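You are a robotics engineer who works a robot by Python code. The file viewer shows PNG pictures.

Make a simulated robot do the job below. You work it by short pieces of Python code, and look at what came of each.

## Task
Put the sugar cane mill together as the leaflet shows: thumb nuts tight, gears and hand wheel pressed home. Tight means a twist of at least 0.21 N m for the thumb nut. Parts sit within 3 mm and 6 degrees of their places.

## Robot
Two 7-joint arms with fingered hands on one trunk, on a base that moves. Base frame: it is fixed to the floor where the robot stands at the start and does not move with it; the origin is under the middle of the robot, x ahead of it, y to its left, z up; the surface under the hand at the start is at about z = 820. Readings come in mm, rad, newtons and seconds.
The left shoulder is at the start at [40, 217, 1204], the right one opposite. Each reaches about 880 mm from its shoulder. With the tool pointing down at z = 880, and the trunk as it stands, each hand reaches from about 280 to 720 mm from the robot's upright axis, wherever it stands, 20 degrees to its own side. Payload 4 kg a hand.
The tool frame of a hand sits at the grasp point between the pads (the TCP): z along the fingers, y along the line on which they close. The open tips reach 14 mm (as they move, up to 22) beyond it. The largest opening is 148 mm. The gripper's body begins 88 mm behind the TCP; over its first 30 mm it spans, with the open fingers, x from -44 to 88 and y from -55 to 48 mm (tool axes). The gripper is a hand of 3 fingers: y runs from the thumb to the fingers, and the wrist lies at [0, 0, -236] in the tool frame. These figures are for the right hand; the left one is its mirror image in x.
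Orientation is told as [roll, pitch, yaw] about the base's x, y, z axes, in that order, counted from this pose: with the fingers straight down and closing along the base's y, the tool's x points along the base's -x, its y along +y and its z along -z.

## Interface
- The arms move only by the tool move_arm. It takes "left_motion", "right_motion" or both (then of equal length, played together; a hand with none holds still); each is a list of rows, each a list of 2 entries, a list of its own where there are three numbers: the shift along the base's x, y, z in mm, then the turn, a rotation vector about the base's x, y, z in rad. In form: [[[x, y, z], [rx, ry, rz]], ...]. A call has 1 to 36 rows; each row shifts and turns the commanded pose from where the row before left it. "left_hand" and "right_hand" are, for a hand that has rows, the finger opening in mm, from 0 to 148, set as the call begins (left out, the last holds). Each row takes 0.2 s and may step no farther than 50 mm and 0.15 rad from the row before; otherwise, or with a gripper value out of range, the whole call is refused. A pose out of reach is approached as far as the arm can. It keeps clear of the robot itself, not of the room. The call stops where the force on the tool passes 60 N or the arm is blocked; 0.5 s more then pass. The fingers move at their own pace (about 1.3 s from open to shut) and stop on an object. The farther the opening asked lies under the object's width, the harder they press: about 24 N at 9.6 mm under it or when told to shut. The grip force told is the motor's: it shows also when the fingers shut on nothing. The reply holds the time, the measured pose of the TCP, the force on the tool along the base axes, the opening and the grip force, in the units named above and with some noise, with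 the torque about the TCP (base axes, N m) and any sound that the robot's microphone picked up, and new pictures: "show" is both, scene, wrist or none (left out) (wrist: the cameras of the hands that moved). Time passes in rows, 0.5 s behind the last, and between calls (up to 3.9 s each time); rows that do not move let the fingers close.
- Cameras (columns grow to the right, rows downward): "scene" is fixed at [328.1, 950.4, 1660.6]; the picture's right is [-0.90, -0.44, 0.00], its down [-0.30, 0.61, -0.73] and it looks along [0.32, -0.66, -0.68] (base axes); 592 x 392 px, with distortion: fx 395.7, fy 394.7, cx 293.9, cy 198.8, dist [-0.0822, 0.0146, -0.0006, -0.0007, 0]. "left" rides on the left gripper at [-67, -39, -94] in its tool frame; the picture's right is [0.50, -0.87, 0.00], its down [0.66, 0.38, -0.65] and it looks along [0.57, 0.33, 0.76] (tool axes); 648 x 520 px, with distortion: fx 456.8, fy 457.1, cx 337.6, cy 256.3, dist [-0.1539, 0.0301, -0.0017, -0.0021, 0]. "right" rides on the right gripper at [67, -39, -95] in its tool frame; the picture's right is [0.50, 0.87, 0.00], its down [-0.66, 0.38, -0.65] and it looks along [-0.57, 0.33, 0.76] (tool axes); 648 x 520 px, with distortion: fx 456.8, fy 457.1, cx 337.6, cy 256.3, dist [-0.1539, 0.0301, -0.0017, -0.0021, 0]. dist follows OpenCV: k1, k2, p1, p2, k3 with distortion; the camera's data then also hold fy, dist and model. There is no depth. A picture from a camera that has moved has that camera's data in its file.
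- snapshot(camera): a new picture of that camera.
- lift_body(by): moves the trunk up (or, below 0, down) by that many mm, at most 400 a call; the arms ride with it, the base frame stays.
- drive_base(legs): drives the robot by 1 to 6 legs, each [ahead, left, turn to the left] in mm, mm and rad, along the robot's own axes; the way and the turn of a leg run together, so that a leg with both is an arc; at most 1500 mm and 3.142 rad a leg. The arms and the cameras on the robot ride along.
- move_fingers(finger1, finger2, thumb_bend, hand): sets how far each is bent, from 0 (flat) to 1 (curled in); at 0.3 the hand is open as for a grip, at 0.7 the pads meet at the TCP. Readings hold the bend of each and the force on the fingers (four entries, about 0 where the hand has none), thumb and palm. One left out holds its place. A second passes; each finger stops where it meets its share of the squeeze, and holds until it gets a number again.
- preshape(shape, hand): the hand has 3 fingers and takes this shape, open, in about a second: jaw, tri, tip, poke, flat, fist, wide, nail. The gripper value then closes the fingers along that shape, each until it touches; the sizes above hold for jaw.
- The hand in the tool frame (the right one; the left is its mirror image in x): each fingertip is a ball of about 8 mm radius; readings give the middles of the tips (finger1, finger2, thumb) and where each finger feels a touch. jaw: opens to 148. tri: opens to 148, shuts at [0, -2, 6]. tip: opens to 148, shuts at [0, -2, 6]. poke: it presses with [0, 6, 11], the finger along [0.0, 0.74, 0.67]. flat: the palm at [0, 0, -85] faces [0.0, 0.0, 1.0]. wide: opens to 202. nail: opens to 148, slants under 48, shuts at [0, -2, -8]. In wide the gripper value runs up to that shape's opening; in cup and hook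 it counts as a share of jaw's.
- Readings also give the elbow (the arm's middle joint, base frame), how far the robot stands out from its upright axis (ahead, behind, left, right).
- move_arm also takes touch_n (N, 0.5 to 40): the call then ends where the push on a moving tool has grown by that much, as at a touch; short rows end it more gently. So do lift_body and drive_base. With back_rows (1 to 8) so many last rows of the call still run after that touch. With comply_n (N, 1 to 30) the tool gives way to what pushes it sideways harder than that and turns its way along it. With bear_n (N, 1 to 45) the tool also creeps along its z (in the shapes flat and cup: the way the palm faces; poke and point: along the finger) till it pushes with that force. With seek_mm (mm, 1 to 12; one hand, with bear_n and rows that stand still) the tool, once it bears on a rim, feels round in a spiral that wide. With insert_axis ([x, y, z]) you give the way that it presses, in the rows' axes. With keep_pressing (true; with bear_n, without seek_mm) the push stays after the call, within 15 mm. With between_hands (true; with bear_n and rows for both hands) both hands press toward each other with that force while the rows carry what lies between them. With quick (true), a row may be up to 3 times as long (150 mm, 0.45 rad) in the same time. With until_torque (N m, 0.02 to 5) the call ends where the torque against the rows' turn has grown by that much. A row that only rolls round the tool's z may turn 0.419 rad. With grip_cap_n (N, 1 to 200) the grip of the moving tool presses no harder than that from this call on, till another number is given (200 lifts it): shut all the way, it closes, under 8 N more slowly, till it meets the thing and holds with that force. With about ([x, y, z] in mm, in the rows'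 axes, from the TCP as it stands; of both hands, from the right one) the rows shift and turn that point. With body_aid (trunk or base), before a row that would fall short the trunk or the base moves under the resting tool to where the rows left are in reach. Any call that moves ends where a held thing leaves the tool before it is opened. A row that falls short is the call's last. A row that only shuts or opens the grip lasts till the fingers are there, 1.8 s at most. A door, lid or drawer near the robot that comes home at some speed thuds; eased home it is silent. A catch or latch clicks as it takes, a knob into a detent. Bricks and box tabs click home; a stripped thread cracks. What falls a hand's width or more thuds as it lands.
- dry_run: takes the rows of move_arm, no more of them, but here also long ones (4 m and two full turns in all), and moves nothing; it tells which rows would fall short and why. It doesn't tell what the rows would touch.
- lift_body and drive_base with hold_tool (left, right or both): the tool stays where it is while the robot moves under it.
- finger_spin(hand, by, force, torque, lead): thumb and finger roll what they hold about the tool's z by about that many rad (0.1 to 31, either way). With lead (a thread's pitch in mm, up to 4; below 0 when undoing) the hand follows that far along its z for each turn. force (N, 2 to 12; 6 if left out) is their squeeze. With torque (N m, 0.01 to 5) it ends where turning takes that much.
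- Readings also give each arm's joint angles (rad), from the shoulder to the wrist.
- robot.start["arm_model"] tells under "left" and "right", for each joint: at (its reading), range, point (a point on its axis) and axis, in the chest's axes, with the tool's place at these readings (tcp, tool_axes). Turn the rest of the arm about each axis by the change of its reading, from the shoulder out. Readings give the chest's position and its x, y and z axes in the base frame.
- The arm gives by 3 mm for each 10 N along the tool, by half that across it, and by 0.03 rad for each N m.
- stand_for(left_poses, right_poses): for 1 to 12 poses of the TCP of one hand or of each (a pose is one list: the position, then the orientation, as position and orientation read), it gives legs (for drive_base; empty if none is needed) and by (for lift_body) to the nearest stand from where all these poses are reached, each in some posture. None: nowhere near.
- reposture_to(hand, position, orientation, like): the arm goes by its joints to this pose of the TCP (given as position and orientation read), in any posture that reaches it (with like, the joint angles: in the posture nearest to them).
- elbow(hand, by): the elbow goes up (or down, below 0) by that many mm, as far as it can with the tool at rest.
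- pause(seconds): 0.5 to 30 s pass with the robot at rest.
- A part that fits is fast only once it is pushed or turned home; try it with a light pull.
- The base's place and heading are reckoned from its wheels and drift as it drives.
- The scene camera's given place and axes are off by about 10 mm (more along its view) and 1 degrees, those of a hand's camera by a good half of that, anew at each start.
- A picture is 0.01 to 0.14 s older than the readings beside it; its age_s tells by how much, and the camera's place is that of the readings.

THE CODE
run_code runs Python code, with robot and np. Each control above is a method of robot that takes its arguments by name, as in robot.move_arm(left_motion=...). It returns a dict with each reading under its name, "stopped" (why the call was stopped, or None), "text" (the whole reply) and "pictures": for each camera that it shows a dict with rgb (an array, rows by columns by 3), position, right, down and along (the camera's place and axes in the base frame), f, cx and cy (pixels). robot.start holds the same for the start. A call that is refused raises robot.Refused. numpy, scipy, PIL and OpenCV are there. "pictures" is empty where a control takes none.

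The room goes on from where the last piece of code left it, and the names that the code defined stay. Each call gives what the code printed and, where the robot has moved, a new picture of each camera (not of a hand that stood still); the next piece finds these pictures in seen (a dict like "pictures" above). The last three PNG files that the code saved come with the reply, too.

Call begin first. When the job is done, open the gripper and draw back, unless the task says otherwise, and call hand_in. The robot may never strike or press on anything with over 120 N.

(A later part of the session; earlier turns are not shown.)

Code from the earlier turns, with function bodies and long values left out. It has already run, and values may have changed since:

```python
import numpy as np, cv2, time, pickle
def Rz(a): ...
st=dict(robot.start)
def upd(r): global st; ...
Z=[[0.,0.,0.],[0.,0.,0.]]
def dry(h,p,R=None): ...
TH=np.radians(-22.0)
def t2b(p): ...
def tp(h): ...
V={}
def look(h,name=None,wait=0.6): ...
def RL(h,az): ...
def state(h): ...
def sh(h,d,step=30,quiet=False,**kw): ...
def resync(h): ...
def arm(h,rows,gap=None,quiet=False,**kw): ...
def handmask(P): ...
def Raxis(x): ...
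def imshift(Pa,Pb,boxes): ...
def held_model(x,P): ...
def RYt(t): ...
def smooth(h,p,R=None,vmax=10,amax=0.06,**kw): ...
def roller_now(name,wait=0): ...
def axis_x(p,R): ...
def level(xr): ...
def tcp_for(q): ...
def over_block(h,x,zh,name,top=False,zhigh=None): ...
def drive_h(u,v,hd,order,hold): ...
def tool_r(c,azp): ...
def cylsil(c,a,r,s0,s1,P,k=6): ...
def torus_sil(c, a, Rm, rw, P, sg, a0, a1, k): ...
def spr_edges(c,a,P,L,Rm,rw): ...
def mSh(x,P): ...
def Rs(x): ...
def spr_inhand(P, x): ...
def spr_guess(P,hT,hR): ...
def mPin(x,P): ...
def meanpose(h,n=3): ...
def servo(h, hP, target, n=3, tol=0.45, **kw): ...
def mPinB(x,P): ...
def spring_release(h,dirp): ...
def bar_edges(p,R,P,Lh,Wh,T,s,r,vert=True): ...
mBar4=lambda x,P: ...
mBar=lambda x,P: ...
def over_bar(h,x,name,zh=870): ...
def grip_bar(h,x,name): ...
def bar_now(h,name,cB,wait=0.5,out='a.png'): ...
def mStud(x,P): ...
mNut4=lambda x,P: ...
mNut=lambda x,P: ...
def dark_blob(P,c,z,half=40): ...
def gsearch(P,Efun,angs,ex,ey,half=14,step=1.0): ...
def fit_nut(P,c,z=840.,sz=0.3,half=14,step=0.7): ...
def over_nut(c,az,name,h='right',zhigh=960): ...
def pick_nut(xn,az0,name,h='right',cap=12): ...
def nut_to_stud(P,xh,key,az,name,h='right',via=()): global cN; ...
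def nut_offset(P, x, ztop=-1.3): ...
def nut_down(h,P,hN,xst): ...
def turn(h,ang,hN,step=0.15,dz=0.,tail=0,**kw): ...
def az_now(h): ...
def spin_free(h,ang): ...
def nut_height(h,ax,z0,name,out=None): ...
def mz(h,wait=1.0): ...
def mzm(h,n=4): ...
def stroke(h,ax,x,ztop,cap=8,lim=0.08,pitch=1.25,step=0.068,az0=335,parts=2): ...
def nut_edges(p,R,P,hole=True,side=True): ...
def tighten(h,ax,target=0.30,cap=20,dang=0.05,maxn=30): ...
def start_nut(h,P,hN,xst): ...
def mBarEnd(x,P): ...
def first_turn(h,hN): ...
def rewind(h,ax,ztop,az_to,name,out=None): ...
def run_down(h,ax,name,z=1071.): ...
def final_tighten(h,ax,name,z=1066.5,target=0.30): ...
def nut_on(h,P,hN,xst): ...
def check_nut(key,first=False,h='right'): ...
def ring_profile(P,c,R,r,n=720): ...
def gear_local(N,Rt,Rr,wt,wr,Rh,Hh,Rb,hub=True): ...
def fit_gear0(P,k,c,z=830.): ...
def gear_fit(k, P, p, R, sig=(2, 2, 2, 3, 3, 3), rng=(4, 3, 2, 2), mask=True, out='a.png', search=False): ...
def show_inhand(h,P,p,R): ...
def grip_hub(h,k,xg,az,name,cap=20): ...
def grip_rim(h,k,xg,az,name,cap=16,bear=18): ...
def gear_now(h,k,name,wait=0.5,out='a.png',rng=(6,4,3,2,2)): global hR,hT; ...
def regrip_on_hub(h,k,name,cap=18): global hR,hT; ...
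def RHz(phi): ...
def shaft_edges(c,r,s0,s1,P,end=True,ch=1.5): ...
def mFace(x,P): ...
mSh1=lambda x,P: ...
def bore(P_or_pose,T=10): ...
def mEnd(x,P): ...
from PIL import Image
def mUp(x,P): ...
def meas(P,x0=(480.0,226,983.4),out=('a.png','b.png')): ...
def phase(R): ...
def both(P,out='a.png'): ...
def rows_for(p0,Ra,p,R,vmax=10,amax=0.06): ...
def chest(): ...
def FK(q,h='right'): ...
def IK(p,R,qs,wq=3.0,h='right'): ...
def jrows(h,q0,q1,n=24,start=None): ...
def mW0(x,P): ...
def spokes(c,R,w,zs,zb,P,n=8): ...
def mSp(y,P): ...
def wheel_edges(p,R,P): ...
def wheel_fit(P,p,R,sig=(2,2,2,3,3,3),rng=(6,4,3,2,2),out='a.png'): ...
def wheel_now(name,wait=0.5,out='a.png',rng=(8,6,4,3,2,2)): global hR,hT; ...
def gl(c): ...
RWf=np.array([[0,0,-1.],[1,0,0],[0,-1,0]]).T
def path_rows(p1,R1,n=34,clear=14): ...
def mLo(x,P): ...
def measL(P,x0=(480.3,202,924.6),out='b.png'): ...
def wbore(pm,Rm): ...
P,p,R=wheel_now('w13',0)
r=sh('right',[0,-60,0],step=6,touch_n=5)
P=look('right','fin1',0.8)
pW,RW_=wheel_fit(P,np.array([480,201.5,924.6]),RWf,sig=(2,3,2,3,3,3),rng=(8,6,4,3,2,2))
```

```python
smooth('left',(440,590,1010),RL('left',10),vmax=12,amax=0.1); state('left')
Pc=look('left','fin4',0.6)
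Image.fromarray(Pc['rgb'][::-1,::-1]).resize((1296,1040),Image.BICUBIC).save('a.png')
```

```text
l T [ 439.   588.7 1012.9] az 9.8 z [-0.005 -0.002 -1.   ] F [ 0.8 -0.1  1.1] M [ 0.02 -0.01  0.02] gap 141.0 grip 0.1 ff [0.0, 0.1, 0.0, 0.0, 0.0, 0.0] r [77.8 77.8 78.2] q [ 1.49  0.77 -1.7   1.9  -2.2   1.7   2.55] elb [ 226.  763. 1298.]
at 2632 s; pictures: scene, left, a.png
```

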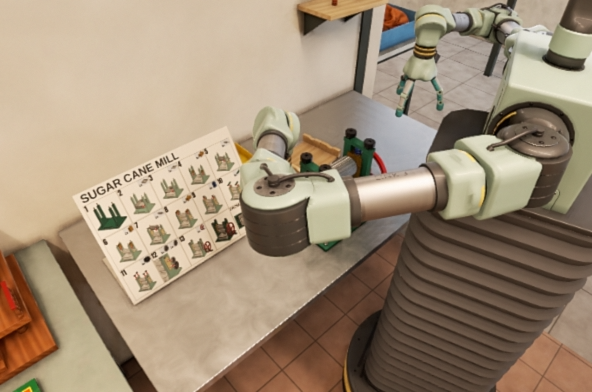

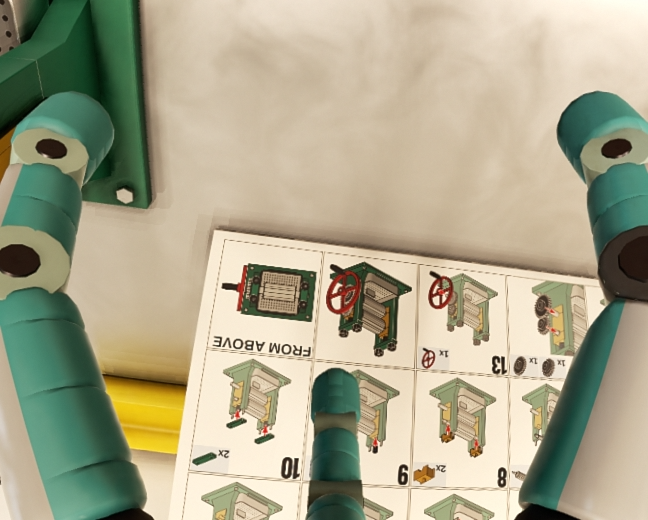

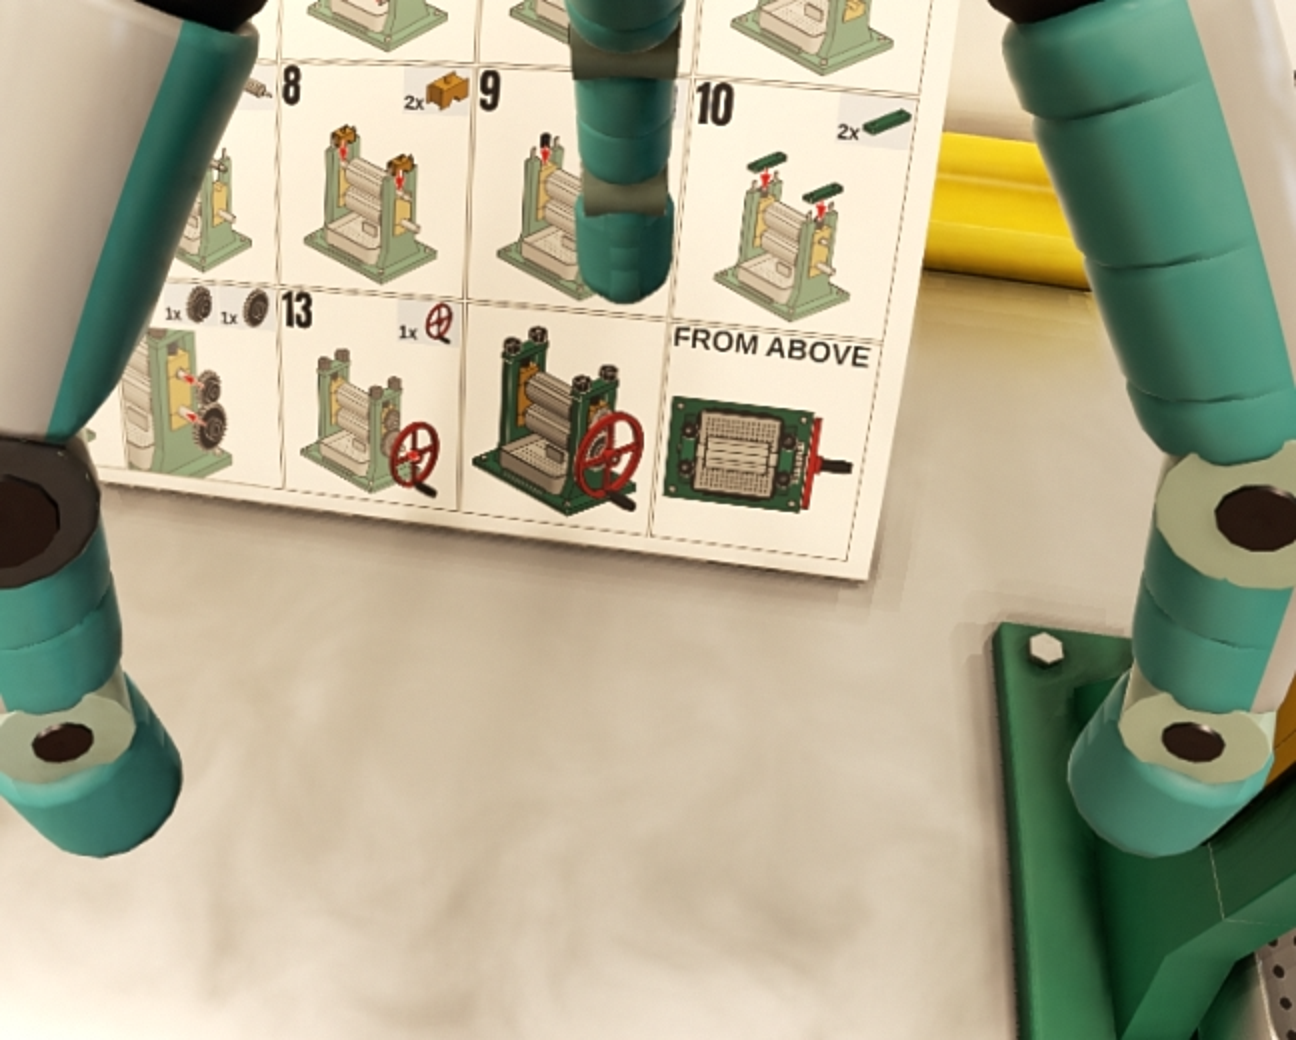

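```python
smooth('left',(430,620,1140),RL('left',-80),vmax=14,amax=0.1)
smooth('left',(480,440,1150),RL('left',-90),vmax=14,amax=0.1); state('left')
Pd=look('left','fin5',0.6)
smooth('left',(480,300,1150),RL('left',-90),vmax=14,amax=0.1) if 'every row' in dry('left',t2b(np.array([480,300,1150.])),RL('left',-90))['text'] else print('no reach')
Pe=look('left','fin6',0.6); state('left')
Image.fromarray(np.hstack([Pd['rgb'],Pe['rgb']])).resize((1944,780),Image.BICUBIC).save('a.png')
```

```text
l T [ 482.4  439.6 1150.1] az -89.7 z [-0.006  0.    -1.   ] F [-0.8  0.3 -0.8] M [ 0.01  0.03 -0.04] gap 141.0 grip 0.1 ff [0.0, 0.0, 0.0, 0.0, 0.1, 0.0] r [77.8 77.8 78.2] q [ 1.85  0.38 -1.74  1.82 -1.87  1.75  1.05] elb [ 315.  666. 1414.]
l T [ 481.6  300.2 1149.7] az -90.2 z [-0.002 -0.003 -1.   ] F [ 0.4 -0.   0.1] M [-0.02 -0.01  0.  ] gap 141.0 grip 0.1 ff [0.0, 0.0, 0.1, 0.0, 0.0, 0.0] r [77.8 77.8 78.2] q [ 1.82  0.05 -1.66  1.73 -1.88  1.75  1.28] elb [ 375.  563. 1414.]
at 2647 s; pictures: scene, left, a.png
```

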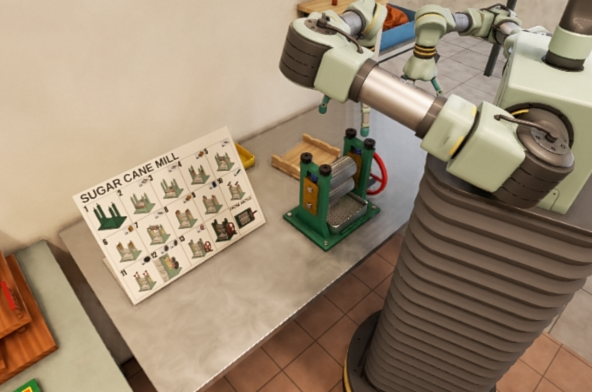

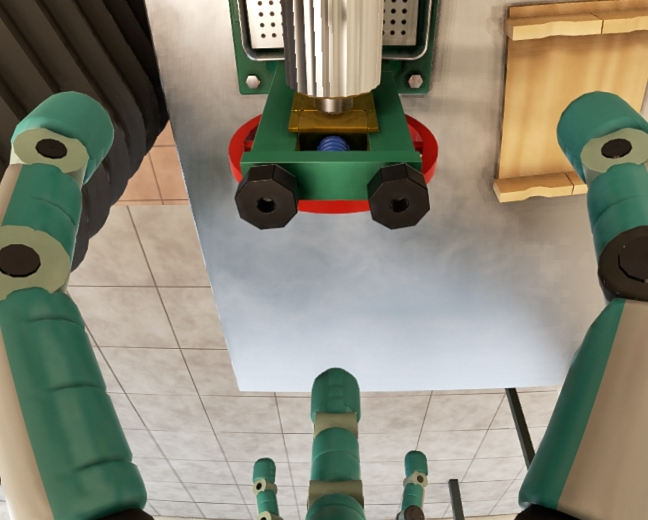

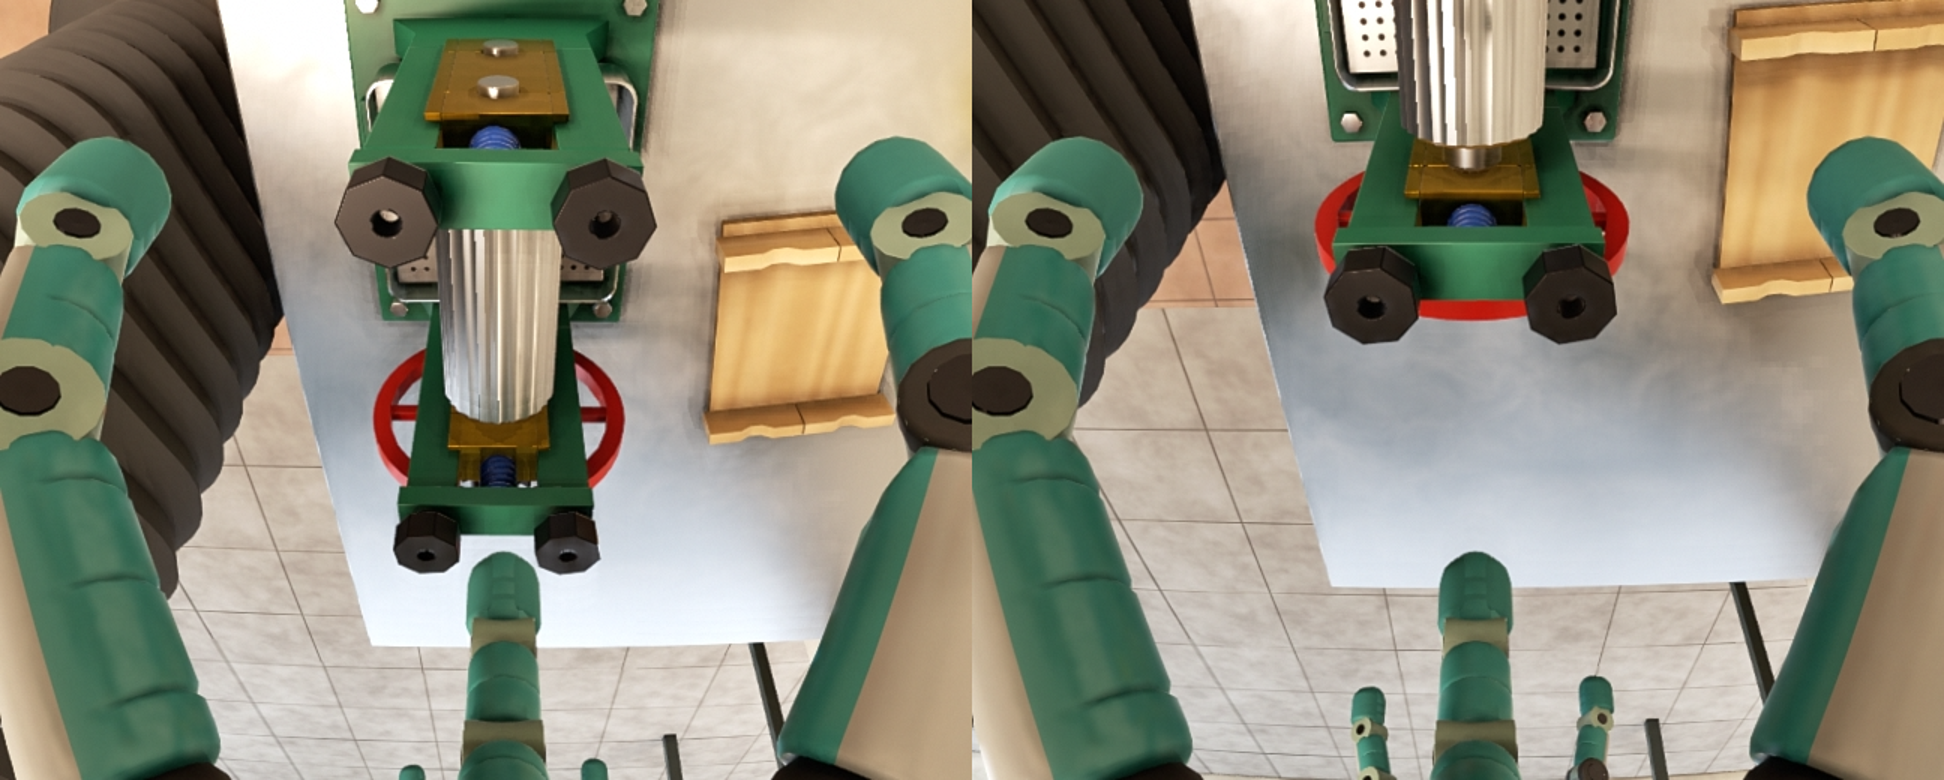

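```python
smooth('left',(440,560,1160),vmax=18)
smooth('left',(340,720,1170),vmax=18)
smooth('right',(440,-70,1120),RL('right',130),vmax=14,amax=0.1)
upd(robot.pause(seconds=2)); state('left'); state('right')
S=robot.snapshot(camera='scene')['pictures']['scene']['rgb']
Image.fromarray(S[100:280,250:430]).resize((900,900),Image.BICUBIC).save('a.png')
```

```text
l T [ 340.1  720.3 1169.8] az -90.2 z [-0.    -0.004 -1.   ] F [-0.6 -0.   0.4] M [-0.02  0.    0.02] gap 141.0 grip 0.0 ff [0.0, 0.0, 0.1, 0.0, 0.0, 0.1] r [77.8 77.8 78.2] q [ 2.09  1.16 -1.97  1.98 -1.96  1.9   0.33] elb [  74.  807. 1400.]
r T [ 440.1  -70.6 1118.9] az 130.1 z [-0.002  0.001 -1.   ] F [ 0.1 -0.4  0.2] M [-0.   -0.02 -0.01] gap 140.5 grip 0.1 ff [0.1, 0.1, 0.0, 0.0, 0.0, 0.0] r [78.1 77.8 78.1] q [ 1.03  1.74 -0.97  2.47 -2.06  1.88  0.33] elb [ 286. -305. 1358.]
at 2661 s; pictures: scene, right, left, a.png
```

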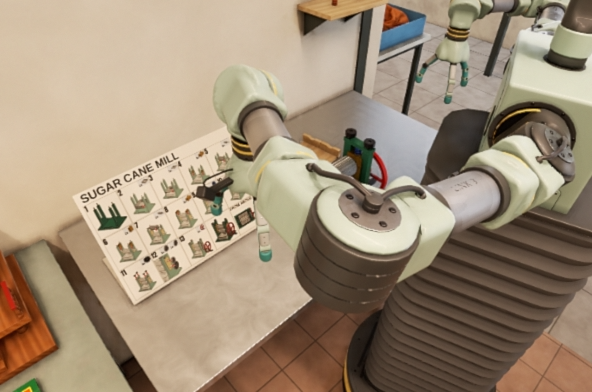

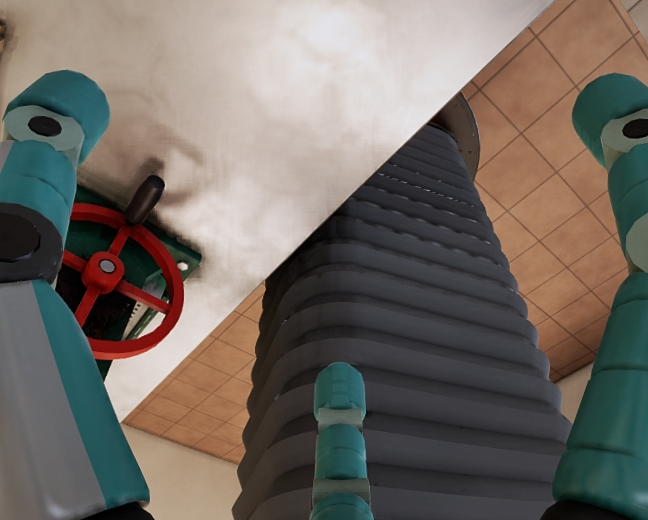

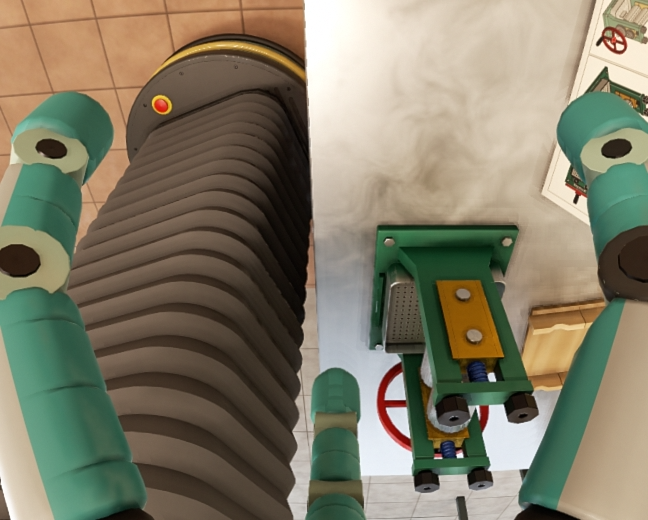

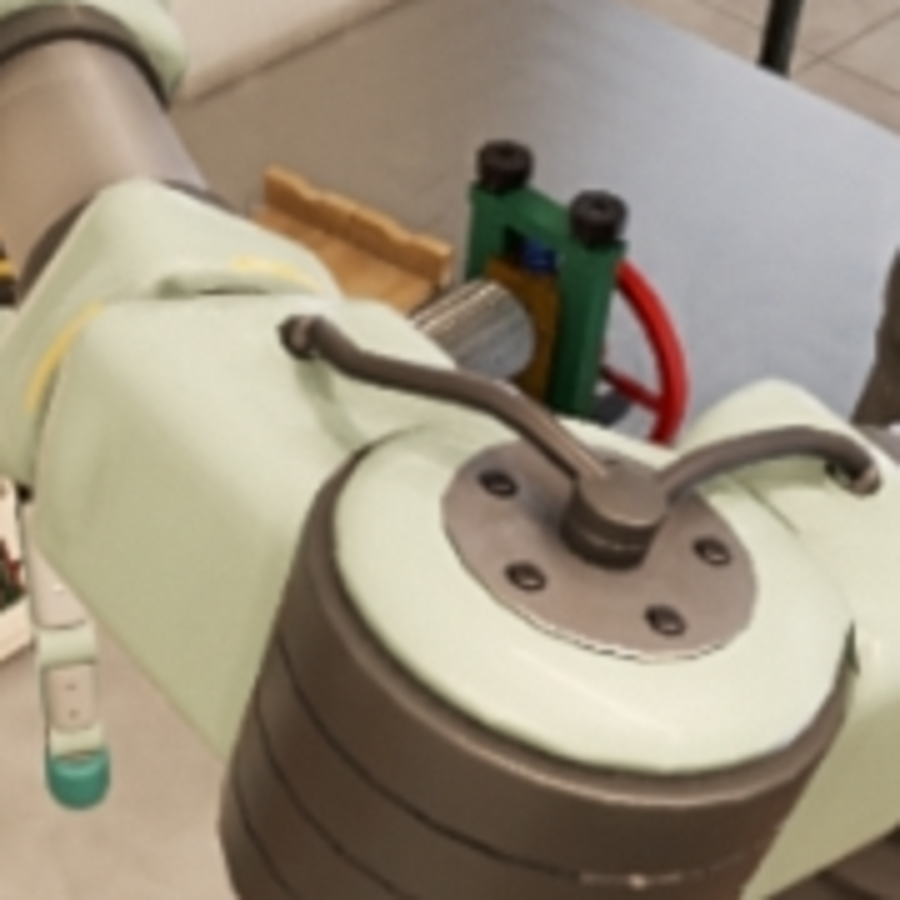

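Request:
hand_in()

```text
Handed in.
```

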